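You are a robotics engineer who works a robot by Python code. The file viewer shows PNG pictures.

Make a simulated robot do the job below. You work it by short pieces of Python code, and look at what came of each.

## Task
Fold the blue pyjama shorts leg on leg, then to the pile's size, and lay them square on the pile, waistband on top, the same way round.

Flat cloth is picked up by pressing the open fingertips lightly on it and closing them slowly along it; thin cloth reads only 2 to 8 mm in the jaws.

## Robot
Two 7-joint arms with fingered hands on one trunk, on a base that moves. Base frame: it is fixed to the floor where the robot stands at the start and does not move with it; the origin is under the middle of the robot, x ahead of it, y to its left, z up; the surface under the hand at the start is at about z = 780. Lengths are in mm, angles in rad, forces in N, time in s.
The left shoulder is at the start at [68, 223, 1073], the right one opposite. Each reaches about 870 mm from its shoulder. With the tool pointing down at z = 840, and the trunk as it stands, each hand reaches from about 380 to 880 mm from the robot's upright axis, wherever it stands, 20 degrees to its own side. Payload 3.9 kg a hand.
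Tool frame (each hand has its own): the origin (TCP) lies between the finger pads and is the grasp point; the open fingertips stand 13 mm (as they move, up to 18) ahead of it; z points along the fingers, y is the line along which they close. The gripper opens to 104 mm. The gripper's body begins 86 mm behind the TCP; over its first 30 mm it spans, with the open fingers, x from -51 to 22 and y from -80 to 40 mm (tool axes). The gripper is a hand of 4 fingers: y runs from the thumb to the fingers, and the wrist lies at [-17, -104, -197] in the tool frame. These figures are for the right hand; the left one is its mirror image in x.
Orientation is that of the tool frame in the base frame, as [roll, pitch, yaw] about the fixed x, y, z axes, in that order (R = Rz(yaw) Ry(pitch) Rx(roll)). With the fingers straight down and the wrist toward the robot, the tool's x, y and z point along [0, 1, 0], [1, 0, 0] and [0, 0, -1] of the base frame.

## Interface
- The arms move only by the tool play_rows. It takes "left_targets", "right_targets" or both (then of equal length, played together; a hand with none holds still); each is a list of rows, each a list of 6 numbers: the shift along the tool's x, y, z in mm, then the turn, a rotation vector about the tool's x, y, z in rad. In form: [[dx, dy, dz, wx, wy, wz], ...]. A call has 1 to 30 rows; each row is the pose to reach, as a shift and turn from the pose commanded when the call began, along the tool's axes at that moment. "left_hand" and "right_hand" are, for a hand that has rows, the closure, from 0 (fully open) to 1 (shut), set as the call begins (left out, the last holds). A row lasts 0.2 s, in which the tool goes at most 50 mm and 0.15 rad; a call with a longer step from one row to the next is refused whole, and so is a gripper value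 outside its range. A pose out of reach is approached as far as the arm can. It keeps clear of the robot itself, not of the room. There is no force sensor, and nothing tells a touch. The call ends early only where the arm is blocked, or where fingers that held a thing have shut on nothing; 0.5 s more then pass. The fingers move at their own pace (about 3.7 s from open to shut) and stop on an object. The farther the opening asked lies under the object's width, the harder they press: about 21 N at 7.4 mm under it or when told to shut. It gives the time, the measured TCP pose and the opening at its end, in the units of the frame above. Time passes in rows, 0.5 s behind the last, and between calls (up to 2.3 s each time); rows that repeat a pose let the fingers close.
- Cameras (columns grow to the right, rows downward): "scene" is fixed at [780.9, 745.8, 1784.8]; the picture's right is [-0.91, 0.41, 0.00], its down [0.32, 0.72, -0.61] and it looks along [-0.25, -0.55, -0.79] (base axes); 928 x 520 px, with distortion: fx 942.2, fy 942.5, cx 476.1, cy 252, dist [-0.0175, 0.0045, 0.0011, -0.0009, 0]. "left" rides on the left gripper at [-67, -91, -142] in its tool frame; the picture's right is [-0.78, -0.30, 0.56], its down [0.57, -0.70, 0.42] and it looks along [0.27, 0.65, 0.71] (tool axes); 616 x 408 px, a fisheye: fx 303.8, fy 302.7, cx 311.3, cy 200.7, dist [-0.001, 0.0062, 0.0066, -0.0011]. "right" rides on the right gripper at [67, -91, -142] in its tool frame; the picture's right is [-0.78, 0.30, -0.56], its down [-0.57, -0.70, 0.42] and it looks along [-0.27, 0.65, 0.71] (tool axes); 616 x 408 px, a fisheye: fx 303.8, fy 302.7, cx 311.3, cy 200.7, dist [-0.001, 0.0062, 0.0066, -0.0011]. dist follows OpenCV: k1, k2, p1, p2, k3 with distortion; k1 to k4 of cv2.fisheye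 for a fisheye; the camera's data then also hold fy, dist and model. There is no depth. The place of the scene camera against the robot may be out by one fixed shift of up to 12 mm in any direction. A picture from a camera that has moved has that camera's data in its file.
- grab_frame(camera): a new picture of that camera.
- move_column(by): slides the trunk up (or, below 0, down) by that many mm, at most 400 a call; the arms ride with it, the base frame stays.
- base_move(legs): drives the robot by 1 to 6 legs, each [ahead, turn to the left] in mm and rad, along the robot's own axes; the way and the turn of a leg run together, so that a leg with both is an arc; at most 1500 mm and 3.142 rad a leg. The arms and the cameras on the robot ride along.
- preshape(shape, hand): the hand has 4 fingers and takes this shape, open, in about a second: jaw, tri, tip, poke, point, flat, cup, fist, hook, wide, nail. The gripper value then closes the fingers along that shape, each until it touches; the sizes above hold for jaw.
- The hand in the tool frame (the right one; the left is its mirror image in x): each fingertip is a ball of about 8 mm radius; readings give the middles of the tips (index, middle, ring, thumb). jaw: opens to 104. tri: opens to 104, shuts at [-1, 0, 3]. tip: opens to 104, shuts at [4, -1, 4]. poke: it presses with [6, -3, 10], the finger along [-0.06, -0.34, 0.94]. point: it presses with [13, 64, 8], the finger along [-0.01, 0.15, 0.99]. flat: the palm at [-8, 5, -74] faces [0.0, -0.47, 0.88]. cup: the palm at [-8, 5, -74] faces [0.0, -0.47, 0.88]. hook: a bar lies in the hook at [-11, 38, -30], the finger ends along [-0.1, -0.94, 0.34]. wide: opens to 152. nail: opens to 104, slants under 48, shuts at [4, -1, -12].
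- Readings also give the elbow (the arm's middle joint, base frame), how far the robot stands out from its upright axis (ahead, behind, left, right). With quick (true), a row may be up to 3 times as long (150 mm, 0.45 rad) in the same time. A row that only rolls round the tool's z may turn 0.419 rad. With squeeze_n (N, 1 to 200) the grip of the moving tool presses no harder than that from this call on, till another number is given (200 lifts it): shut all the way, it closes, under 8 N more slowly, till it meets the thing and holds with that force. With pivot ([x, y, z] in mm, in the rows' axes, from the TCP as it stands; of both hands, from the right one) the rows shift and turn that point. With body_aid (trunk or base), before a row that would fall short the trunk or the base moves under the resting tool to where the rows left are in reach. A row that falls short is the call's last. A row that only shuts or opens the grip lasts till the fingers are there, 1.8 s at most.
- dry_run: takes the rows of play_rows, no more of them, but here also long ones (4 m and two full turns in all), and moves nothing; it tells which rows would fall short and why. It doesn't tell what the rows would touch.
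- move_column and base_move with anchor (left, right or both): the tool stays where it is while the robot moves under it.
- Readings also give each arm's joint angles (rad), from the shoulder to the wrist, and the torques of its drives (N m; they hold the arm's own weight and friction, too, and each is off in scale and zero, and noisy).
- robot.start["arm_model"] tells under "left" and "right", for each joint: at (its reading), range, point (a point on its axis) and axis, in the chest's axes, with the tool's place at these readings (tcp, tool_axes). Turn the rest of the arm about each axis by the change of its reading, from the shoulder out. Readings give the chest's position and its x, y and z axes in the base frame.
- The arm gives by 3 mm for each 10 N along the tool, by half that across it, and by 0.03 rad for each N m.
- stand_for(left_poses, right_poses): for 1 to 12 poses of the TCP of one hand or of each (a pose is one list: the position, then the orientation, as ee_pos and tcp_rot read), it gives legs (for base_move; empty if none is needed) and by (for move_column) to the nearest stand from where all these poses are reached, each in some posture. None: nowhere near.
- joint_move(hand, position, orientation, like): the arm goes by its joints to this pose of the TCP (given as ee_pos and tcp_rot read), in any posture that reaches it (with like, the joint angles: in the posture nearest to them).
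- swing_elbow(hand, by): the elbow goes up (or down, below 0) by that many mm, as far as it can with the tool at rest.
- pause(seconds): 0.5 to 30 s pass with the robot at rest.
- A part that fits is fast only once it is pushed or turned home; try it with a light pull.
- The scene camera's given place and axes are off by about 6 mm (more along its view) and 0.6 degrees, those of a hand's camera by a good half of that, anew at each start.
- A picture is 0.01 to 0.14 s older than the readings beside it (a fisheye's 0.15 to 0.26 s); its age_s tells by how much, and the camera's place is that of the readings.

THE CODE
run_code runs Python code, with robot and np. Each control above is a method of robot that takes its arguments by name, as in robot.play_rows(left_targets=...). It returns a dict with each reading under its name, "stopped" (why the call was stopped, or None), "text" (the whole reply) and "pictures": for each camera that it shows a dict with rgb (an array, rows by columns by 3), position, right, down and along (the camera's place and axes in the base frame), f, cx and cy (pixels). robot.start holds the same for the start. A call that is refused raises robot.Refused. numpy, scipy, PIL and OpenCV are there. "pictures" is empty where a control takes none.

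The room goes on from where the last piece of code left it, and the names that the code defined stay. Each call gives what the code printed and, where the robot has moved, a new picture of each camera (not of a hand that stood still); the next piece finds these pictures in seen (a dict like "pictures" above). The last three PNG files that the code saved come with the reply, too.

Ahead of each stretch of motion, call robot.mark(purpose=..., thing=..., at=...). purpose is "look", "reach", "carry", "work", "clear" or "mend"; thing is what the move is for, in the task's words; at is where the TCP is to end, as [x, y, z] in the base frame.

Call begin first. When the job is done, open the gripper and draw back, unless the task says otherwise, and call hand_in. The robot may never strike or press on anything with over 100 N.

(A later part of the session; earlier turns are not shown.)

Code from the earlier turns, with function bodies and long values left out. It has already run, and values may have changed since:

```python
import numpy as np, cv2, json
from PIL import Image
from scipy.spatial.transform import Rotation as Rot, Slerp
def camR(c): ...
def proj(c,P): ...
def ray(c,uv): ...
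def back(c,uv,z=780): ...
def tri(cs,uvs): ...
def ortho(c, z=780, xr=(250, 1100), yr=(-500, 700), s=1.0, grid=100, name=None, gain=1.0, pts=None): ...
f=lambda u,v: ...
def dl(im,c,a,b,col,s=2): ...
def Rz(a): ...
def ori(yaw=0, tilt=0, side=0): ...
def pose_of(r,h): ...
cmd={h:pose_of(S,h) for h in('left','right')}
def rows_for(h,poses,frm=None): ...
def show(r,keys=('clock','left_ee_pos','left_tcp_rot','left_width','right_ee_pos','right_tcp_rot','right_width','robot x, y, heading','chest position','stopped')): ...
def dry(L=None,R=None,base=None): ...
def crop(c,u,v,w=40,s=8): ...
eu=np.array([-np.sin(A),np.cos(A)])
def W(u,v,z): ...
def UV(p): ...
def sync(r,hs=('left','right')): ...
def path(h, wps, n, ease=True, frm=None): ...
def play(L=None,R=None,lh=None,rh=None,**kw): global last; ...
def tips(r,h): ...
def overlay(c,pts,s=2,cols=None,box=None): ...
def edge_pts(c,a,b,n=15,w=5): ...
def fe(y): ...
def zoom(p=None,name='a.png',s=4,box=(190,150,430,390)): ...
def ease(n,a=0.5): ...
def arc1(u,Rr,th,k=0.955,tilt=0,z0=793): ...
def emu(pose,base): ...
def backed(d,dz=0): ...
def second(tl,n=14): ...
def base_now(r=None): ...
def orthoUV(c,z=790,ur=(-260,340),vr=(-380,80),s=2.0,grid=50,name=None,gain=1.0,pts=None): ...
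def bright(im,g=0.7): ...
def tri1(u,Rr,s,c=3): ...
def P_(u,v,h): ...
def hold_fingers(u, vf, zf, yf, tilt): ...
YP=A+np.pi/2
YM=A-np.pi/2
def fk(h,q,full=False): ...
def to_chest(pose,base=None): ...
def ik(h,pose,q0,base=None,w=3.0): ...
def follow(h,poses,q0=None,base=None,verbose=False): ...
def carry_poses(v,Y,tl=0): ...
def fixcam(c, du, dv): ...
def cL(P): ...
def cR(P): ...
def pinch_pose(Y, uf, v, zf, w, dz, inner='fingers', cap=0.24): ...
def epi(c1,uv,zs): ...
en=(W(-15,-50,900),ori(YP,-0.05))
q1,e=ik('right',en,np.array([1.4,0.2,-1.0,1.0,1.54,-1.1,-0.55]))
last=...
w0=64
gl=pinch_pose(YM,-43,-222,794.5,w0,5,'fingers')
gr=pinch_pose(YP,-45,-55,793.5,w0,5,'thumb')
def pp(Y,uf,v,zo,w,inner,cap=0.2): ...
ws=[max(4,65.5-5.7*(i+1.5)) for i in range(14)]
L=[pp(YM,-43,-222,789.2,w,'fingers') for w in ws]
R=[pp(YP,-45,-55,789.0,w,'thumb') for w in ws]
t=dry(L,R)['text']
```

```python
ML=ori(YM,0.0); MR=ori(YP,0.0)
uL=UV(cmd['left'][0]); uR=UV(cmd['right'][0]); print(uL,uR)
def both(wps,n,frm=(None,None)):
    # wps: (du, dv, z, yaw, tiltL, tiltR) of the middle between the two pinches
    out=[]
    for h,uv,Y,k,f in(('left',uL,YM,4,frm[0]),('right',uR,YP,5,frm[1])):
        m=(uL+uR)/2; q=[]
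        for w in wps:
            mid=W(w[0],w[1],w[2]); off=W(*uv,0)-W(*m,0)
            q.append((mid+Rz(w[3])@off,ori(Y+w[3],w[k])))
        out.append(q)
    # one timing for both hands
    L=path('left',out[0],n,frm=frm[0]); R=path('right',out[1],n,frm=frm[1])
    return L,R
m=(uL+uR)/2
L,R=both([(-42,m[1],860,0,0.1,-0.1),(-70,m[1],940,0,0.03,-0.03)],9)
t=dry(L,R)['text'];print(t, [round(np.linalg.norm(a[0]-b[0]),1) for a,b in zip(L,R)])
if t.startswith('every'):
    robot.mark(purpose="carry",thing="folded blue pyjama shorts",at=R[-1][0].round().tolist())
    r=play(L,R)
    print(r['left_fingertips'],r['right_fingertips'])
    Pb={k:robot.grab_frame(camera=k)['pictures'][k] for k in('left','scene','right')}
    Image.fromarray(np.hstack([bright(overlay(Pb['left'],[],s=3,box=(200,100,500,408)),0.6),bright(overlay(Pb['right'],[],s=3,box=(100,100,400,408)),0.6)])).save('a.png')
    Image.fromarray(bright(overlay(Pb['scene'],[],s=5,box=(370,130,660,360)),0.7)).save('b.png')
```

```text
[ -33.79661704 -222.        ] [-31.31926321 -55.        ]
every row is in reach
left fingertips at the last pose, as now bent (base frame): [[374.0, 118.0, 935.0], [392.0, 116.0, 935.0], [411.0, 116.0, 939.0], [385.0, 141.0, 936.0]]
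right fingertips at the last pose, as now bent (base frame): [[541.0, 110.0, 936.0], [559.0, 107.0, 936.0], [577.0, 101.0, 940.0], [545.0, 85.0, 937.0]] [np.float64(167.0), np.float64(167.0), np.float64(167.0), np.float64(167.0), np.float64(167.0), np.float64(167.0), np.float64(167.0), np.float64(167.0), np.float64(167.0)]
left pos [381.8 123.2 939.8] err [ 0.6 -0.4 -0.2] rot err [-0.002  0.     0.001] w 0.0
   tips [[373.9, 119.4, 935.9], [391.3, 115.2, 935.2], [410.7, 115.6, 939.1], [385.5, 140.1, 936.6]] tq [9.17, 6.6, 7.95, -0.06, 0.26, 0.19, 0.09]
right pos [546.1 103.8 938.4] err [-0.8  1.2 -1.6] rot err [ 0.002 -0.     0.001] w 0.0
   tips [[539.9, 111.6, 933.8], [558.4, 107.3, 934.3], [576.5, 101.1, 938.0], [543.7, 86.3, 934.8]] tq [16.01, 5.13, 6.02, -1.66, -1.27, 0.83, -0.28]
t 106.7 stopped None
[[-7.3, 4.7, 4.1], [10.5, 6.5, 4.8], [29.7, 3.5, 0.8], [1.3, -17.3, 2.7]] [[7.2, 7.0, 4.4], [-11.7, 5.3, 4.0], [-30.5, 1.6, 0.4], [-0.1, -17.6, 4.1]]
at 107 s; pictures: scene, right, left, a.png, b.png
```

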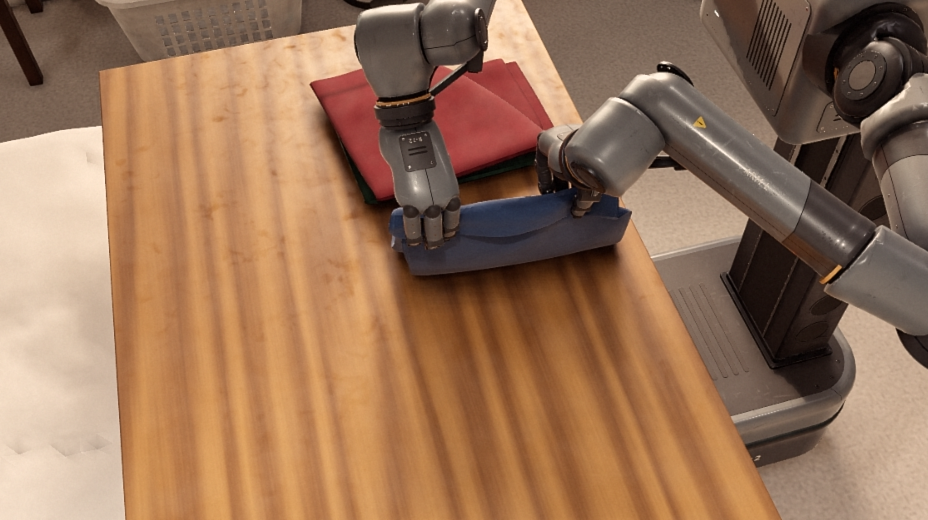

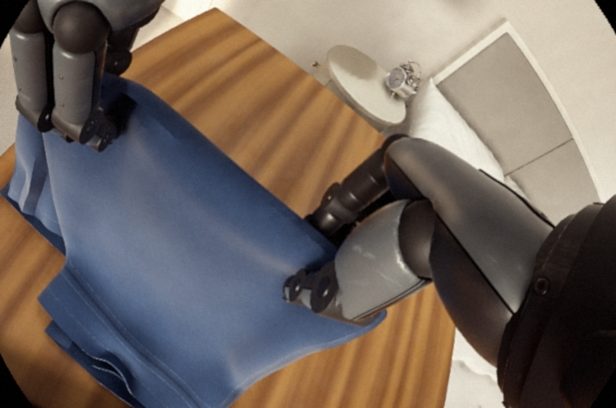

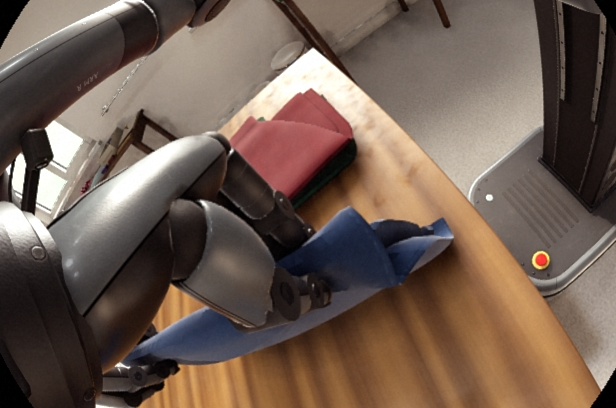

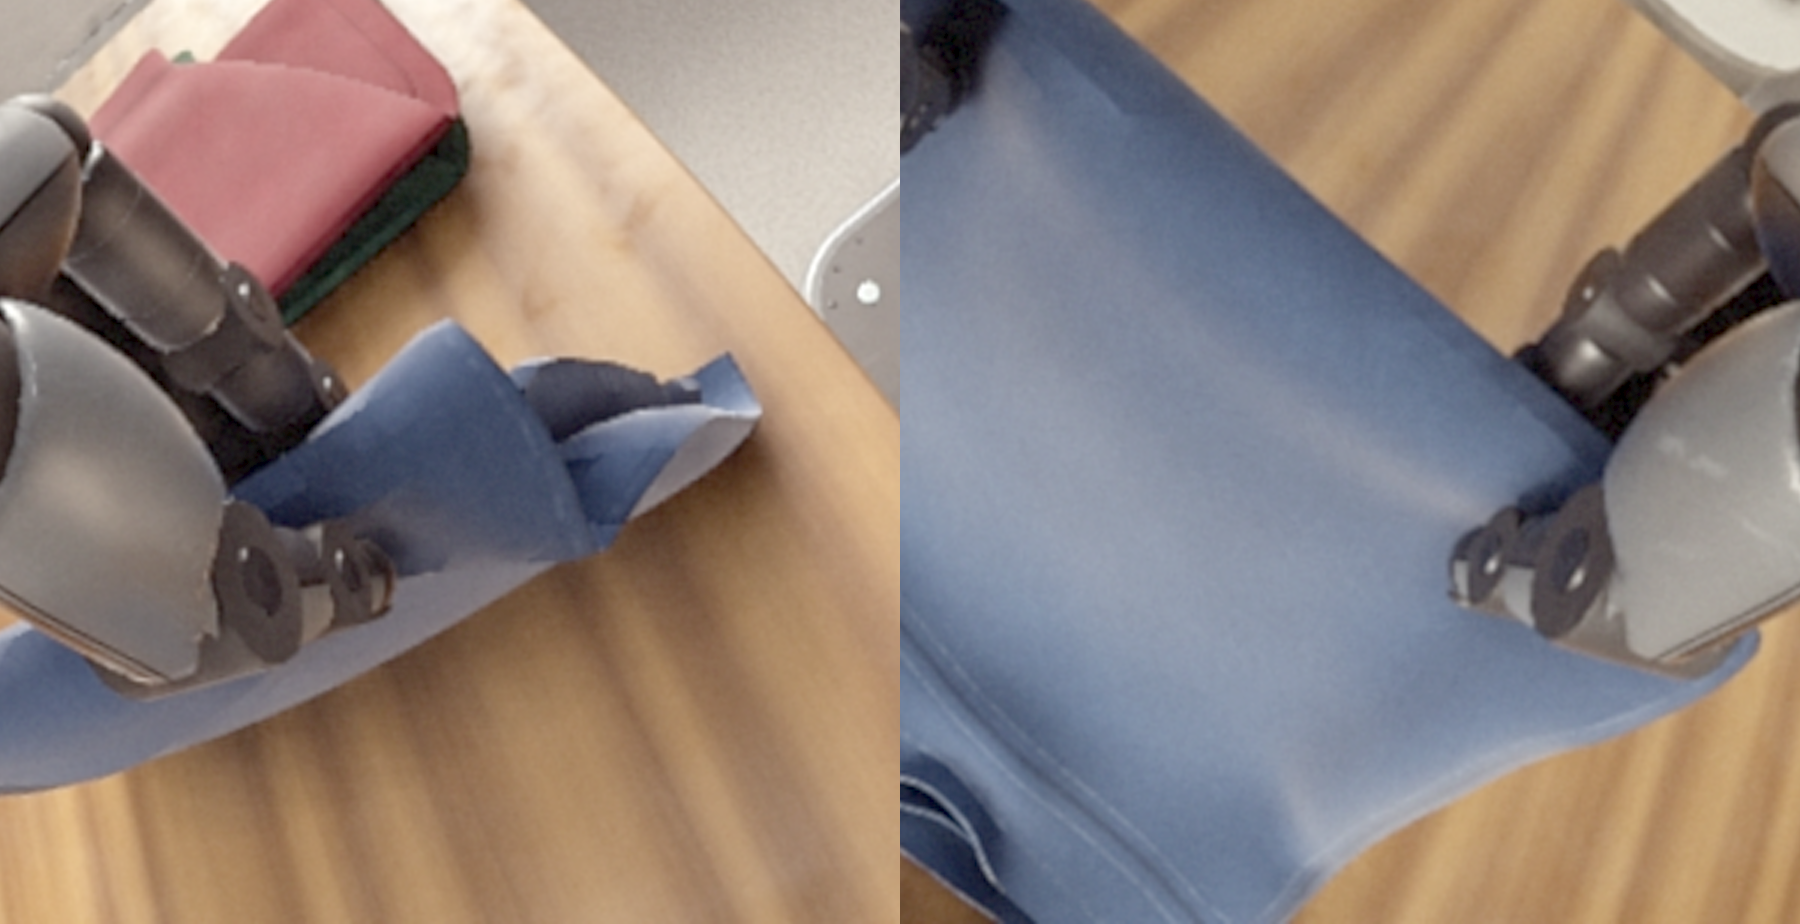

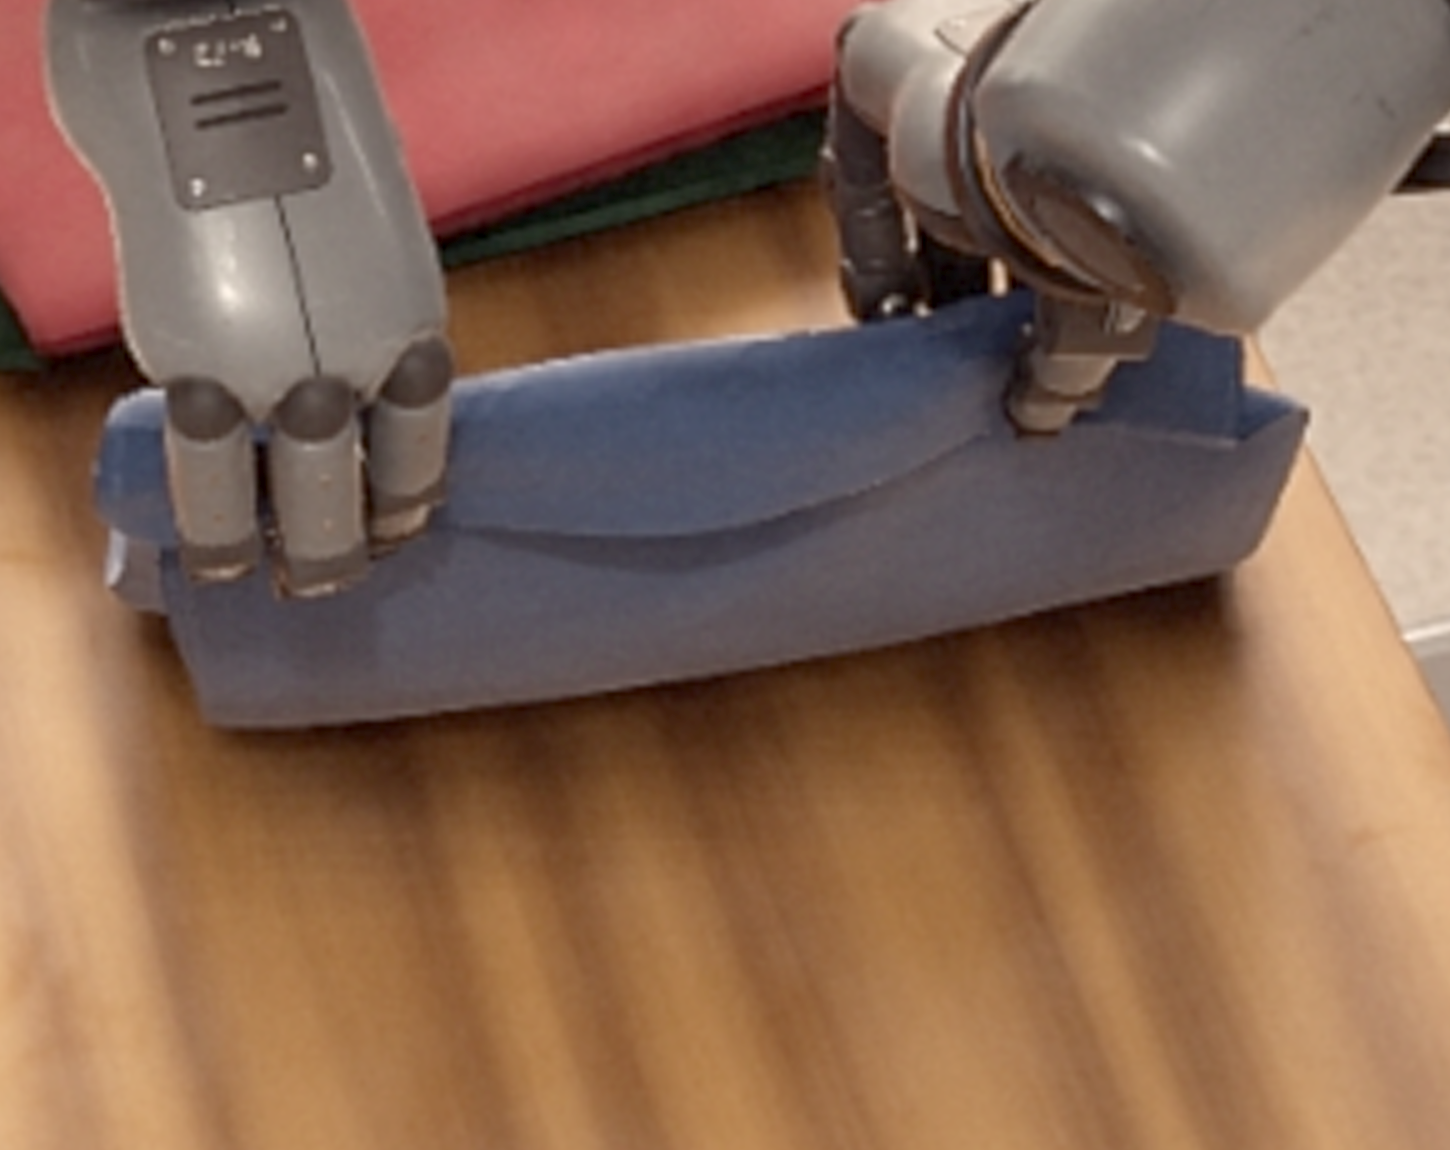

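```python
Bp=np.array([W(u,v,0)[:2] for u,v in[(16,0),(24,-283),(-236,-14),(-228,-198),(-183,-314)]])
Rn=np.array([(560,-78),(293,-76),(574,-331),(384,-336),(262,-262)],float)
Ro=np.array([(573,-79),(303,-70),(574,-340),(384,-335),(267,-255)],float)
Tg=(2*Rn+Ro)/3+[2,0]
def rigid(a,b):
    ca,cb=a.mean(0),b.mean(0); H=(a-ca).T@(b-cb); th=np.arctan2(H[0,1]-H[1,0],H[0,0]+H[1,1])
    M=Rz(th)[:2,:2]; return th,cb-M@ca
th,tt=rigid(Bp,Tg); M2=Rz(th)[:2,:2]
print(np.degrees(th),(Bp@M2.T+tt).round(),(Bp@M2.T+tt-Tg).round())
mid_f=M2@W(*m,0)[:2]+tt; mf=UV(mid_f); print('final mid',mid_f,mf)
dirp=M2@eu   # the packet's own u axis on the pile
def at(s,z,tl=0,tr=0,yaw=None):
    q=UV(mid_f+s*dirp); return (q[0],q[1],z,th if yaw is None else yaw,tl,tr)
wp=[(-115,m[1],1015,0.01,0,0),(-200,m[1]+2,1060,0.05,0,0),at(-90,1066),at(-200,1052)]
L,R=both(wp,20)
wp2=[at(-185,1020),at(-100,935),at(0,836,0.15,-0.15)]
L2,R2=both(wp2,10,frm=(L[-1],R[-1]))
print(dry(L+L2,R+R2)['text'])
print([round(np.linalg.norm(a[0]-b[0]),1) for a,b in zip(L+L2,R+R2)])
```

```text
8.39519000257255 [[ 579.  -78.]
 [ 296.  -72.]
 [ 567. -330.]
 [ 383. -323.]
 [ 267. -279.]] [[ 13.   0.]
 [ -2.   2.]
 [ -9.   4.]
 [ -3.  13.]
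 [  1. -19.]]
final mid [ 441.23108866 -127.35253375] [-311.26556282 -127.43557792]
every row is in reach
left fingertips at the last pose, as now bent (base frame): [[351.0, -134.0, 832.0], [369.0, -135.0, 831.0], [388.0, -132.0, 835.0], [359.0, -112.0, 830.0]]
right fingertips at the last pose, as now bent (base frame): [[518.0, -119.0, 831.0], [536.0, -120.0, 831.0], [555.0, -123.0, 836.0], [525.0, -143.0, 835.0]]
[np.float64(167.0), np.float64(167.0), np.float64(167.1), np.float64(167.1), np.float64(167.1), np.float64(167.1), np.float64(167.1), np.float64(167.0), np.float64(166.9), np.float64(166.9), np.float64(166.9), np.float64(166.9), np.float64(166.9), np.float64(167.0), np.float64(167.0), np.float64(167.0), np.float64(167.0), np.float64(167.0), np.float64(167.0), np.float64(167.0), np.float64(167.0), np.float64(167.0), np.float64(167.0), np.float64(167.0), np.float64(167.0), np.float64(167.0), np.float64(167.0), np.float64(167.0), np.float64(167.0), np.float64(167.0)]
at 107 s; pictures: scene
```

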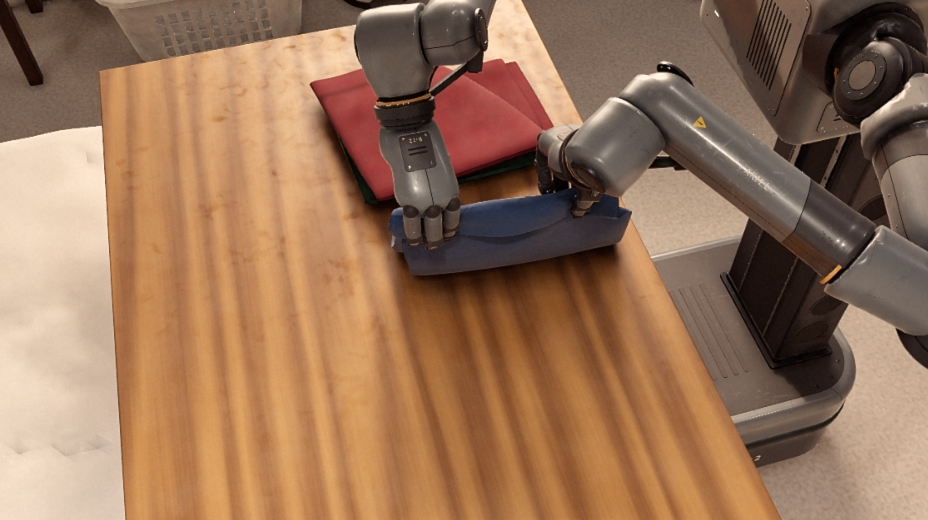

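```python
L,R=both(wp,22)
robot.mark(purpose="carry",thing="folded blue pyjama shorts onto the pile",at=R[-1][0].round().tolist())
r=play(L,R)
print(r['left_fingertips'],r['right_fingertips'])
Pb={k:robot.grab_frame(camera=k)['pictures'][k] for k in('left','scene','right')}
Image.fromarray(np.hstack([bright(overlay(Pb['left'],[],s=3,box=(200,100,500,408)),0.6),bright(overlay(Pb['right'],[],s=3,box=(0,60,340,368)),0.6)])).save('a.png')
Image.fromarray(bright(overlay(Pb['scene'],[],s=5,box=(280,0,600,220)),0.7)).save('b.png')
```

```text
left pos [ 360.6 -329.7 1051.4] err [ 1.7 -0.6 -0.6] rot err [0.008 0.    0.001] w 0.0
   tips [[353.6, -332.9, 1047.7], [371.7, -334.1, 1045.5], [390.3, -333.0, 1050.6], [362.7, -311.7, 1048.3]] tq [15.18, 4.39, 9.52, 2.17, 0.08, 0.92, 0.24]
right pos [ 525.8 -326.4 1049.4] err [-0.1 -0.8 -2.6] rot err [ 0.004  0.005 -0.002] w 0.0
   tips [[518.6, -319.4, 1045.1], [537.5, -321.0, 1045.4], [556.3, -324.7, 1048.9], [525.1, -343.2, 1045.5]] tq [17.01, 6.57, 4.83, -0.2, -0.6, 1.35, -0.23]
t 111.8 stopped None
[[-7.0, 3.2, 3.7], [11.1, 4.5, 5.9], [29.7, 3.5, 0.8], [2.2, -18.0, 3.2]] [[7.2, 7.0, 4.4], [-11.7, 5.3, 4.0], [-30.5, 1.6, 0.4], [0.7, -16.8, 3.8]]
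at 112 s; pictures: scene, right, left, a.png, b.png
```

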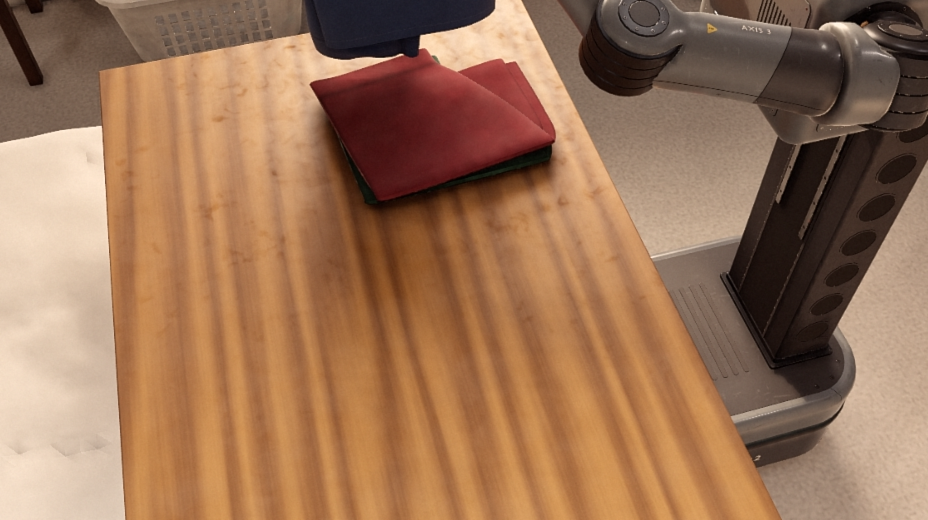

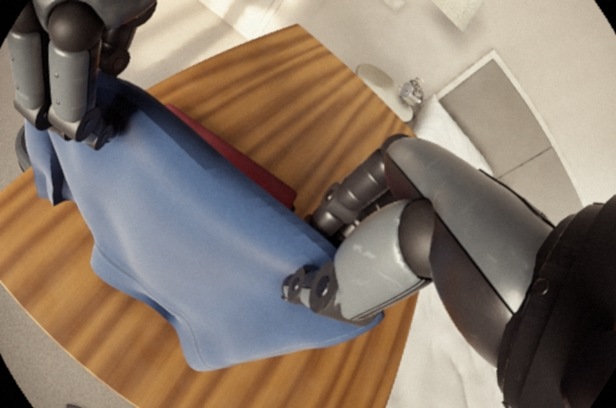

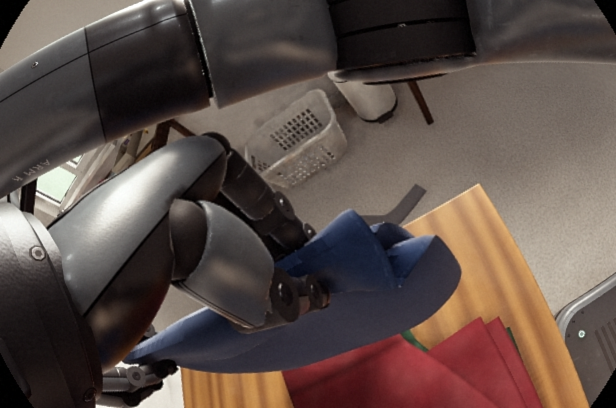

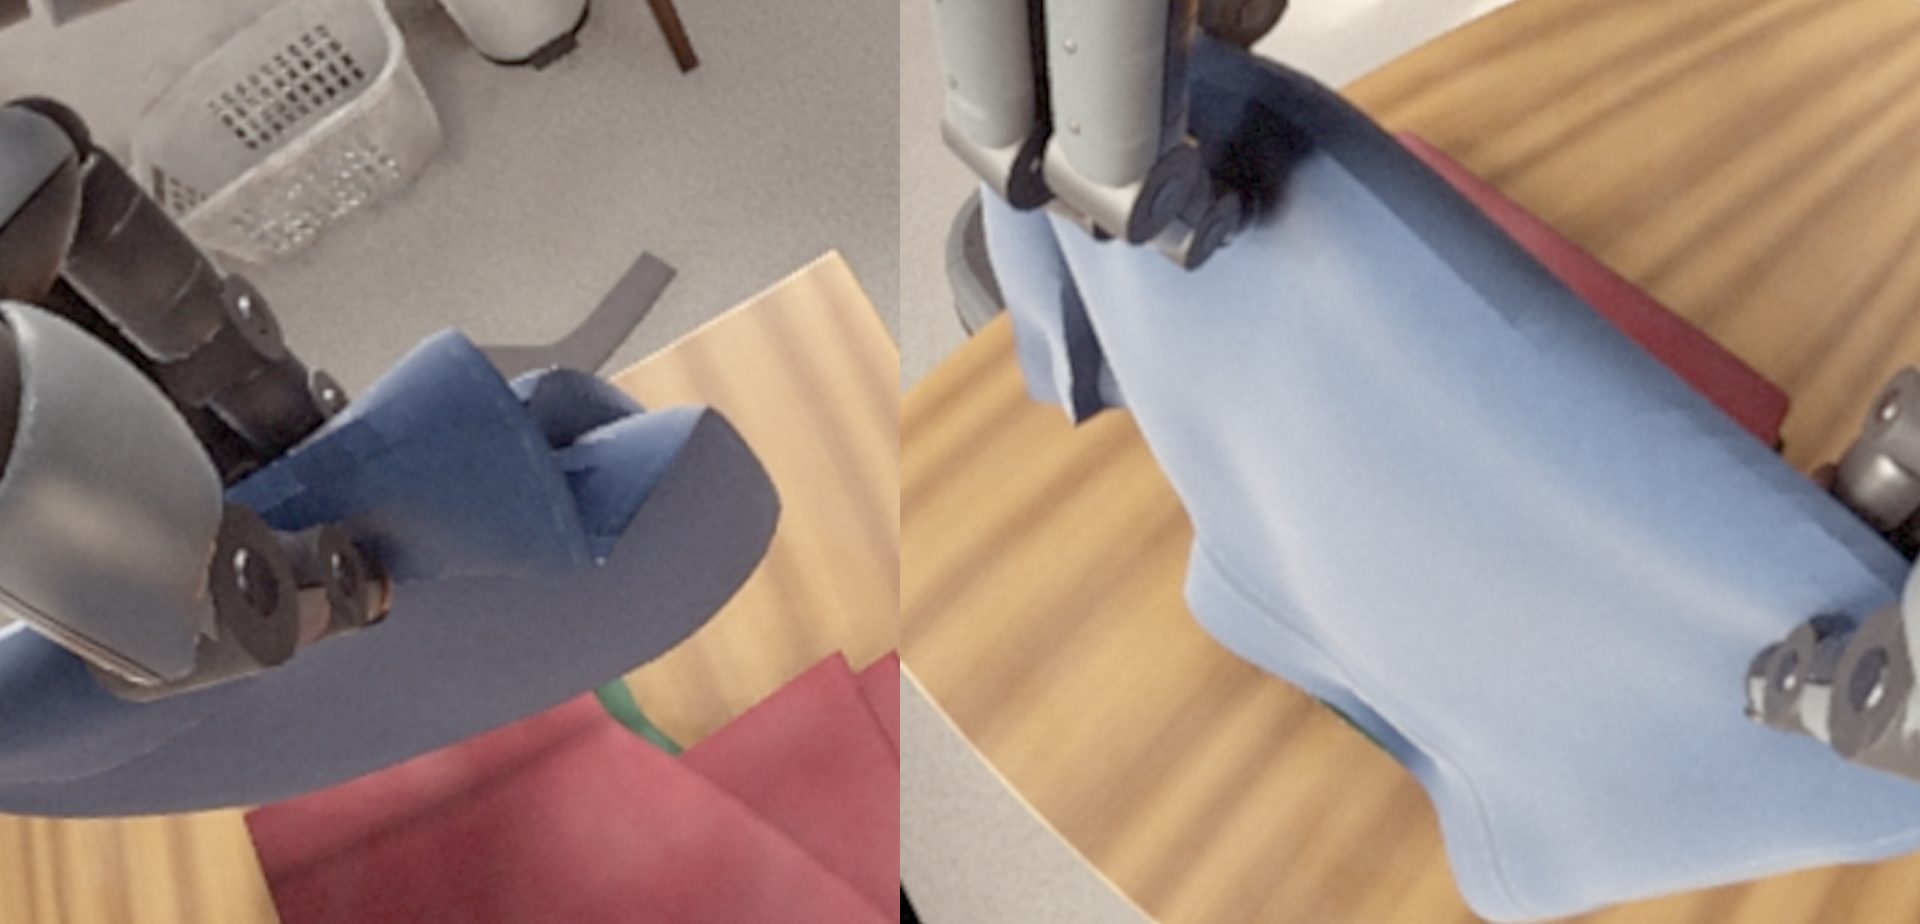

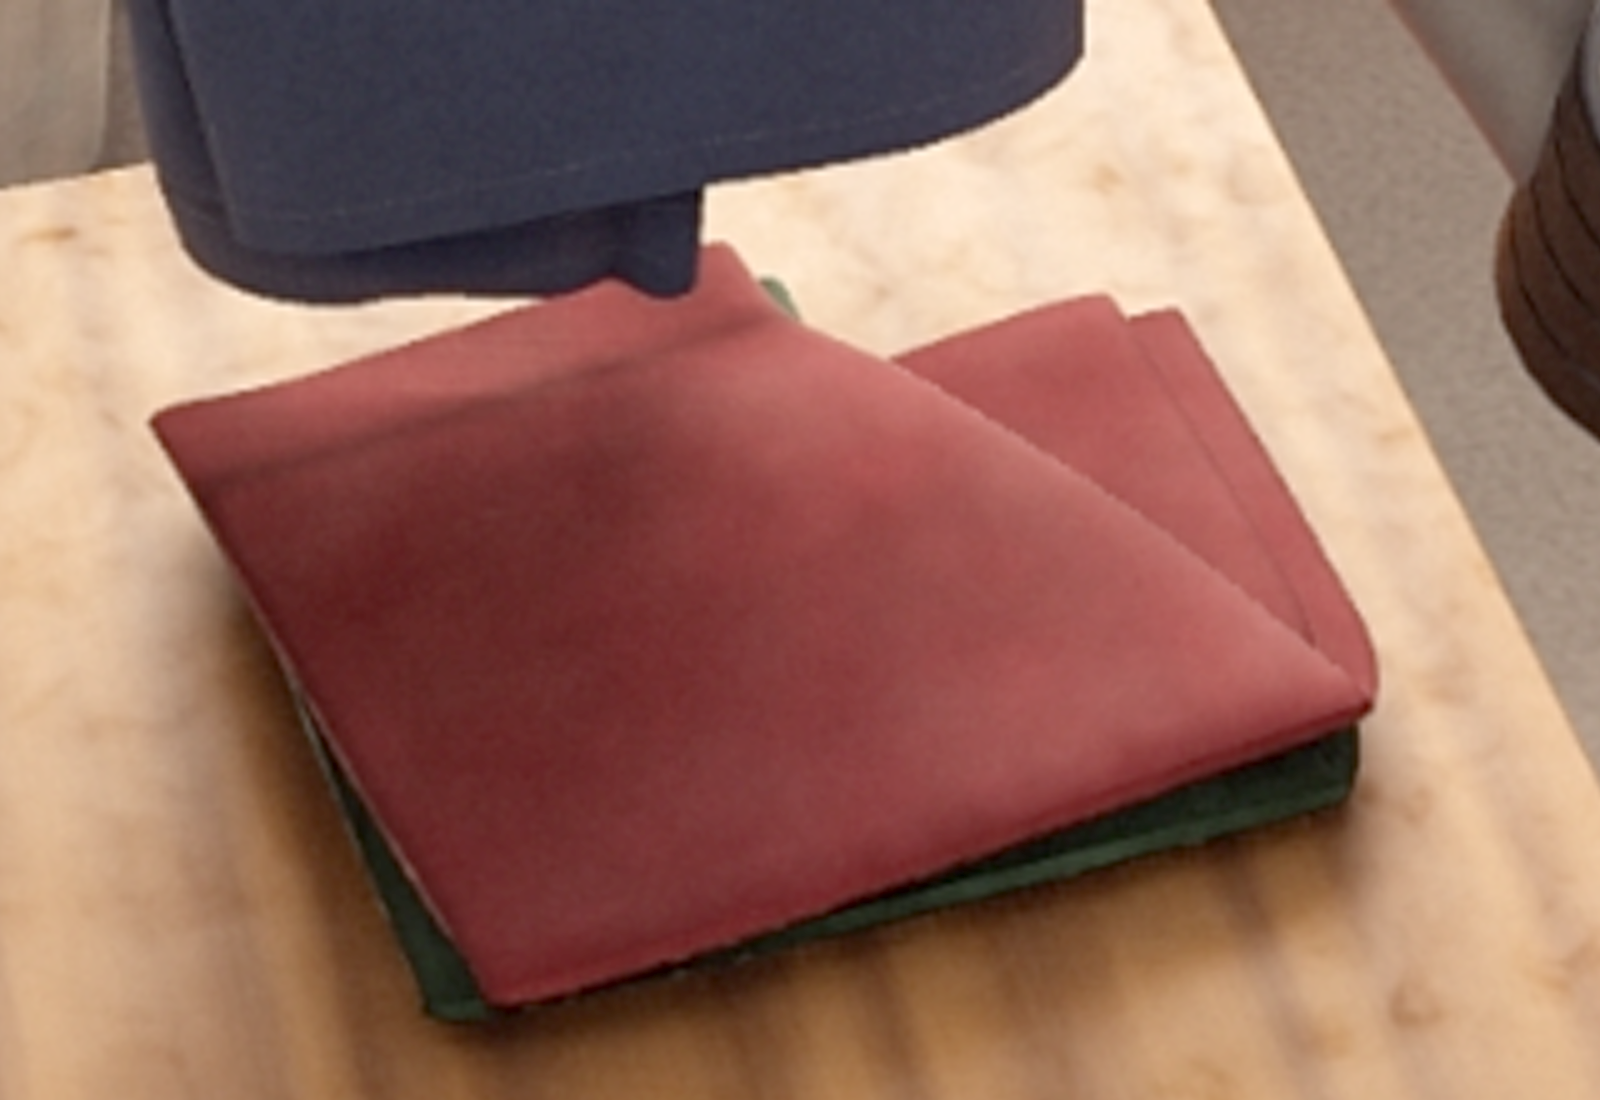

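```python
L,R=both([at(-190,1027),at(-150,991),at(-92,928,0.05,-0.05)],12)
t=dry(L,R)['text'];print(t.split('left fingertips')[0])
if t.startswith('every'):
    robot.mark(purpose="carry",thing="lay the folded blue pyjama shorts on the pile",at=R[-1][0].round().tolist())
    r=play(L,R)
    Pb={k:robot.grab_frame(camera=k)['pictures'][k] for k in('left','scene','right')}
    Image.fromarray(np.hstack([bright(overlay(Pb['left'],[],s=3,box=(220,100,520,408)),0.6),bright(overlay(Pb['right'],[],s=3,box=(0,100,340,408)),0.6)])).save('a.png')
    Image.fromarray(bright(overlay(Pb['scene'],[],s=5,box=(280,0,600,220)),0.7)).save('b.png')
```

```text
every row is in reach

left pos [ 360.3 -221.   928.2] err [2.  0.1 0.2] rot err [-0.001  0.002  0.003] w 0.0
   tips [[353.3, -224.4, 924.7], [371.4, -225.7, 922.5], [390.0, -224.3, 927.5], [362.3, -203.2, 924.1]] tq [14.9, 1.41, 9.33, 2.82, -0.19, 0.99, 0.19]
right pos [ 524.5 -217.7  927.5] err [-0.8 -0.1 -0.5] rot err [-0.002  0.004  0.003] w 0.0
   tips [[517.2, -211.0, 922.8], [536.1, -212.5, 923.2], [555.0, -215.9, 926.9], [523.9, -234.7, 924.6]] tq [15.15, 5.98, 5.85, -1.06, -0.87, 1.07, -0.37]
t 117.4 stopped None
at 117 s; pictures: scene, right, left, a.png, b.png
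```

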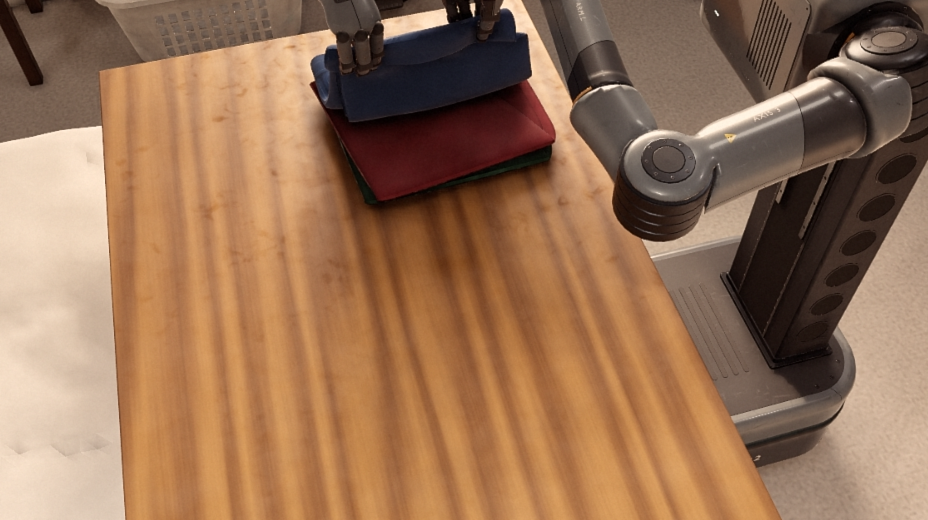

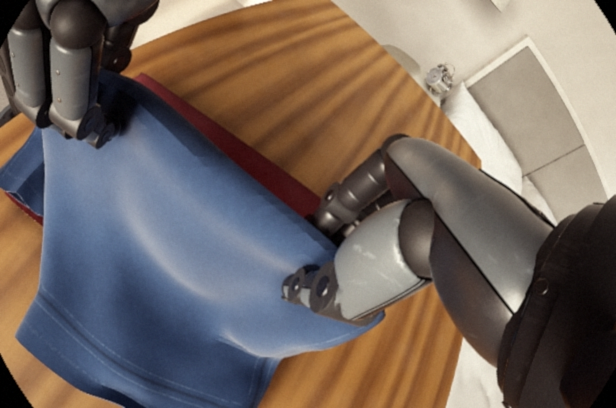

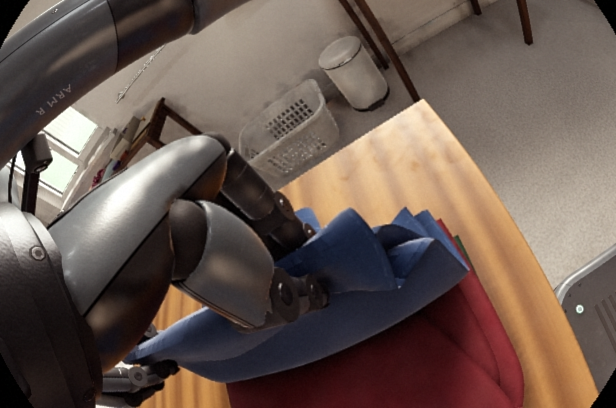

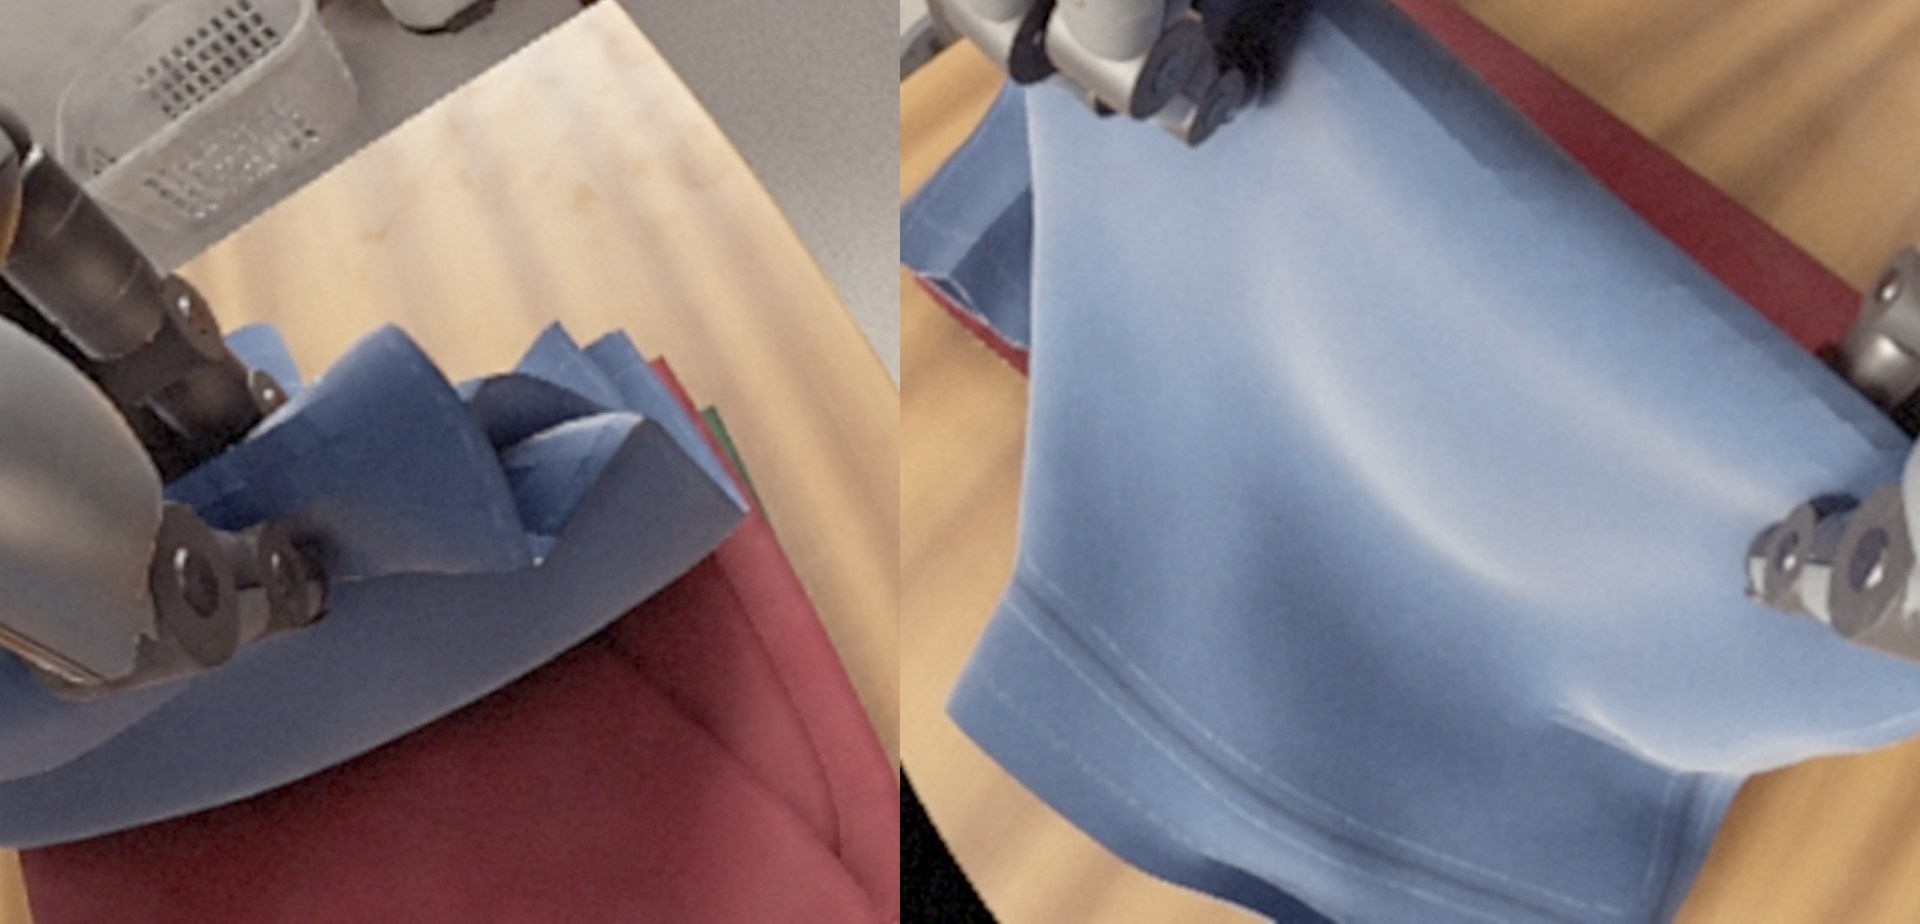

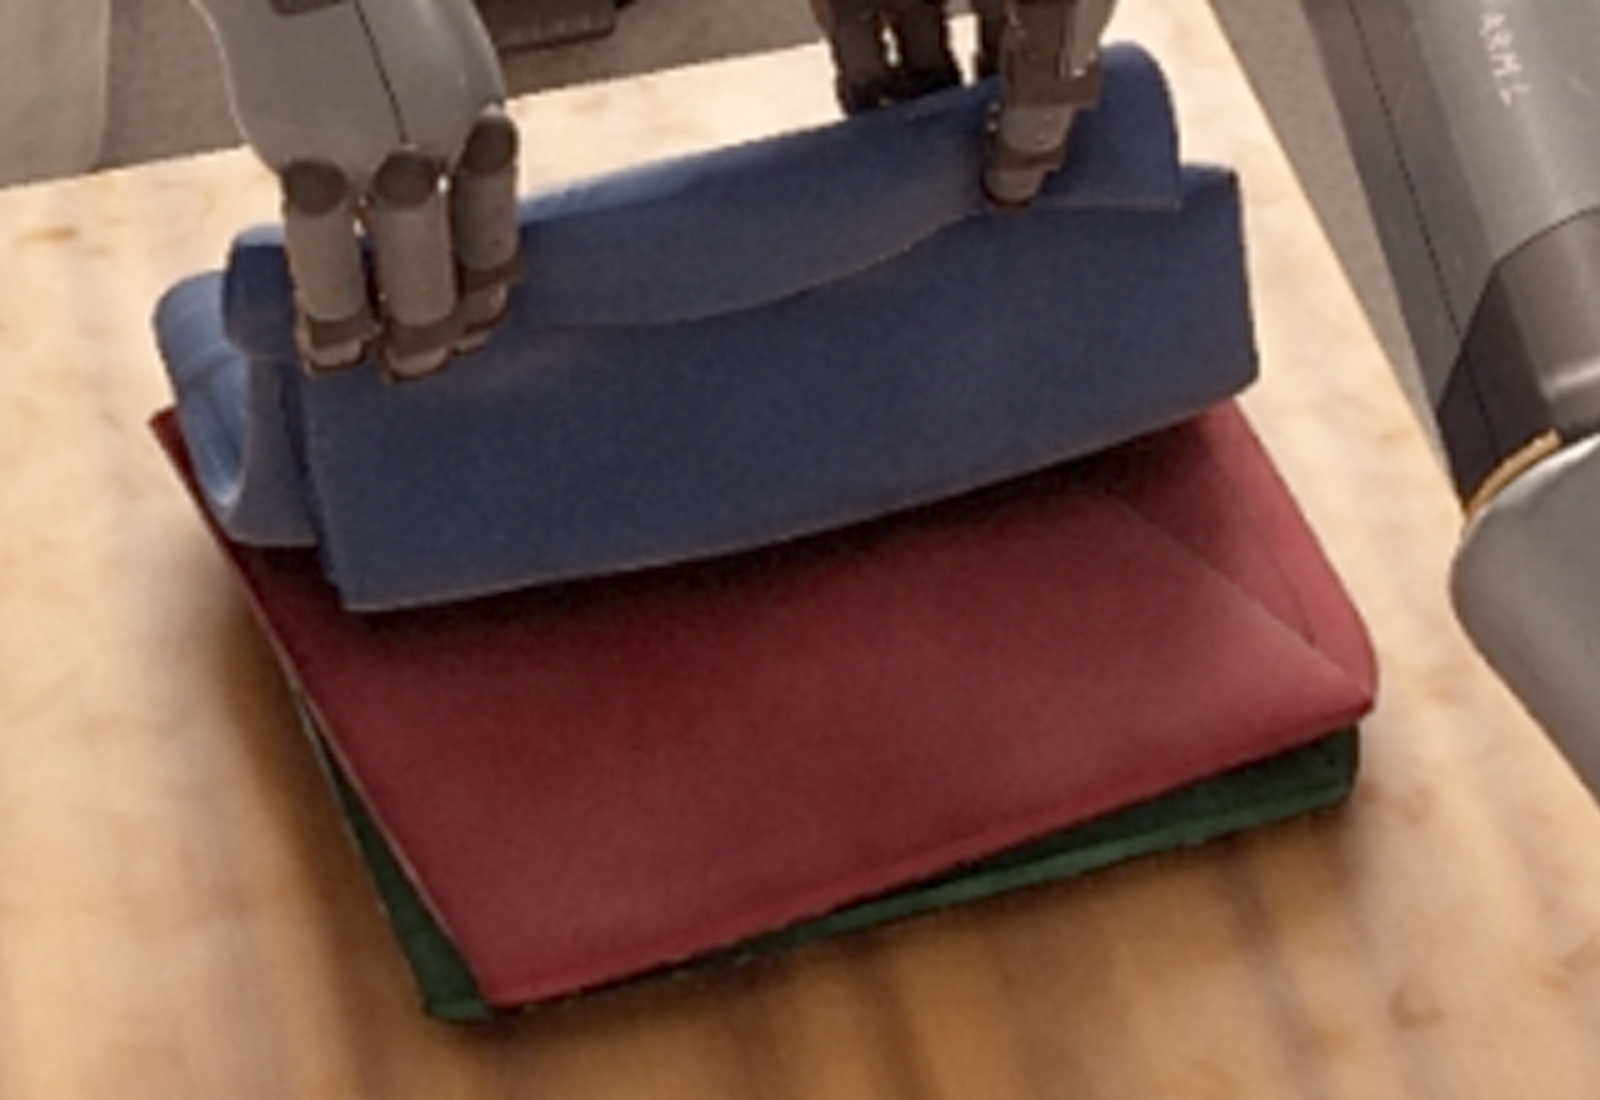

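```python
L,R=both([at(-38,872,0.22,-0.22),at(-2,840,0.35,-0.35)],10)
t=dry(L,R)['text'];print(t)
if t.startswith('every'):
    robot.mark(purpose="carry",thing="lay the folded blue pyjama shorts on the pile",at=R[-1][0].round().tolist())
    r=play(L,R)
    Pb={k:robot.grab_frame(camera=k)['pictures'][k] for k in('left','scene','right')}
    Image.fromarray(np.hstack([bright(overlay(Pb['left'],[],s=3,box=(220,100,520,408)),0.6),bright(overlay(Pb['right'],[],s=3,box=(0,100,400,408)),0.6)])).save('a.png')
    Image.fromarray(bright(overlay(Pb['scene'],[],s=5,box=(280,0,600,220)),0.7)).save('b.png')
```

```text
every row is in reach
left fingertips at the last pose, as now bent (base frame): [[351.0, -136.0, 838.0], [369.0, -138.0, 836.0], [388.0, -134.0, 840.0], [360.0, -115.0, 831.0]]
right fingertips at the last pose, as now bent (base frame): [[518.0, -122.0, 834.0], [536.0, -123.0, 834.0], [555.0, -125.0, 839.0], [524.0, -145.0, 842.0]]
left pos [ 359.  -131.5  840.9] err [ 1.2 -0.4  0.9] rot err [ 0.004 -0.002 -0.002] w 0.0
   tips [[351.8, -137.6, 837.3], [370.1, -137.7, 836.9], [388.7, -134.9, 841.4], [361.2, -115.6, 831.8]] tq [11.26, 2.15, 7.26, 5.31, -0.08, 0.78, 0.08]
right pos [ 524.7 -127.7  840.3] err [-0.  -0.1  0.3] rot err [-0.001  0.002  0.001] w 0.0
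   tips [[517.5, -122.7, 833.8], [535.5, -124.1, 834.6], [554.3, -125.8, 840.7], [524.1, -144.8, 842.5]] tq [14.98, 3.73, 5.99, -1.78, -1.3, 0.84, -0.27]
t 119.9 stopped None
at 120 s; pictures: scene, right, left, b.png
```

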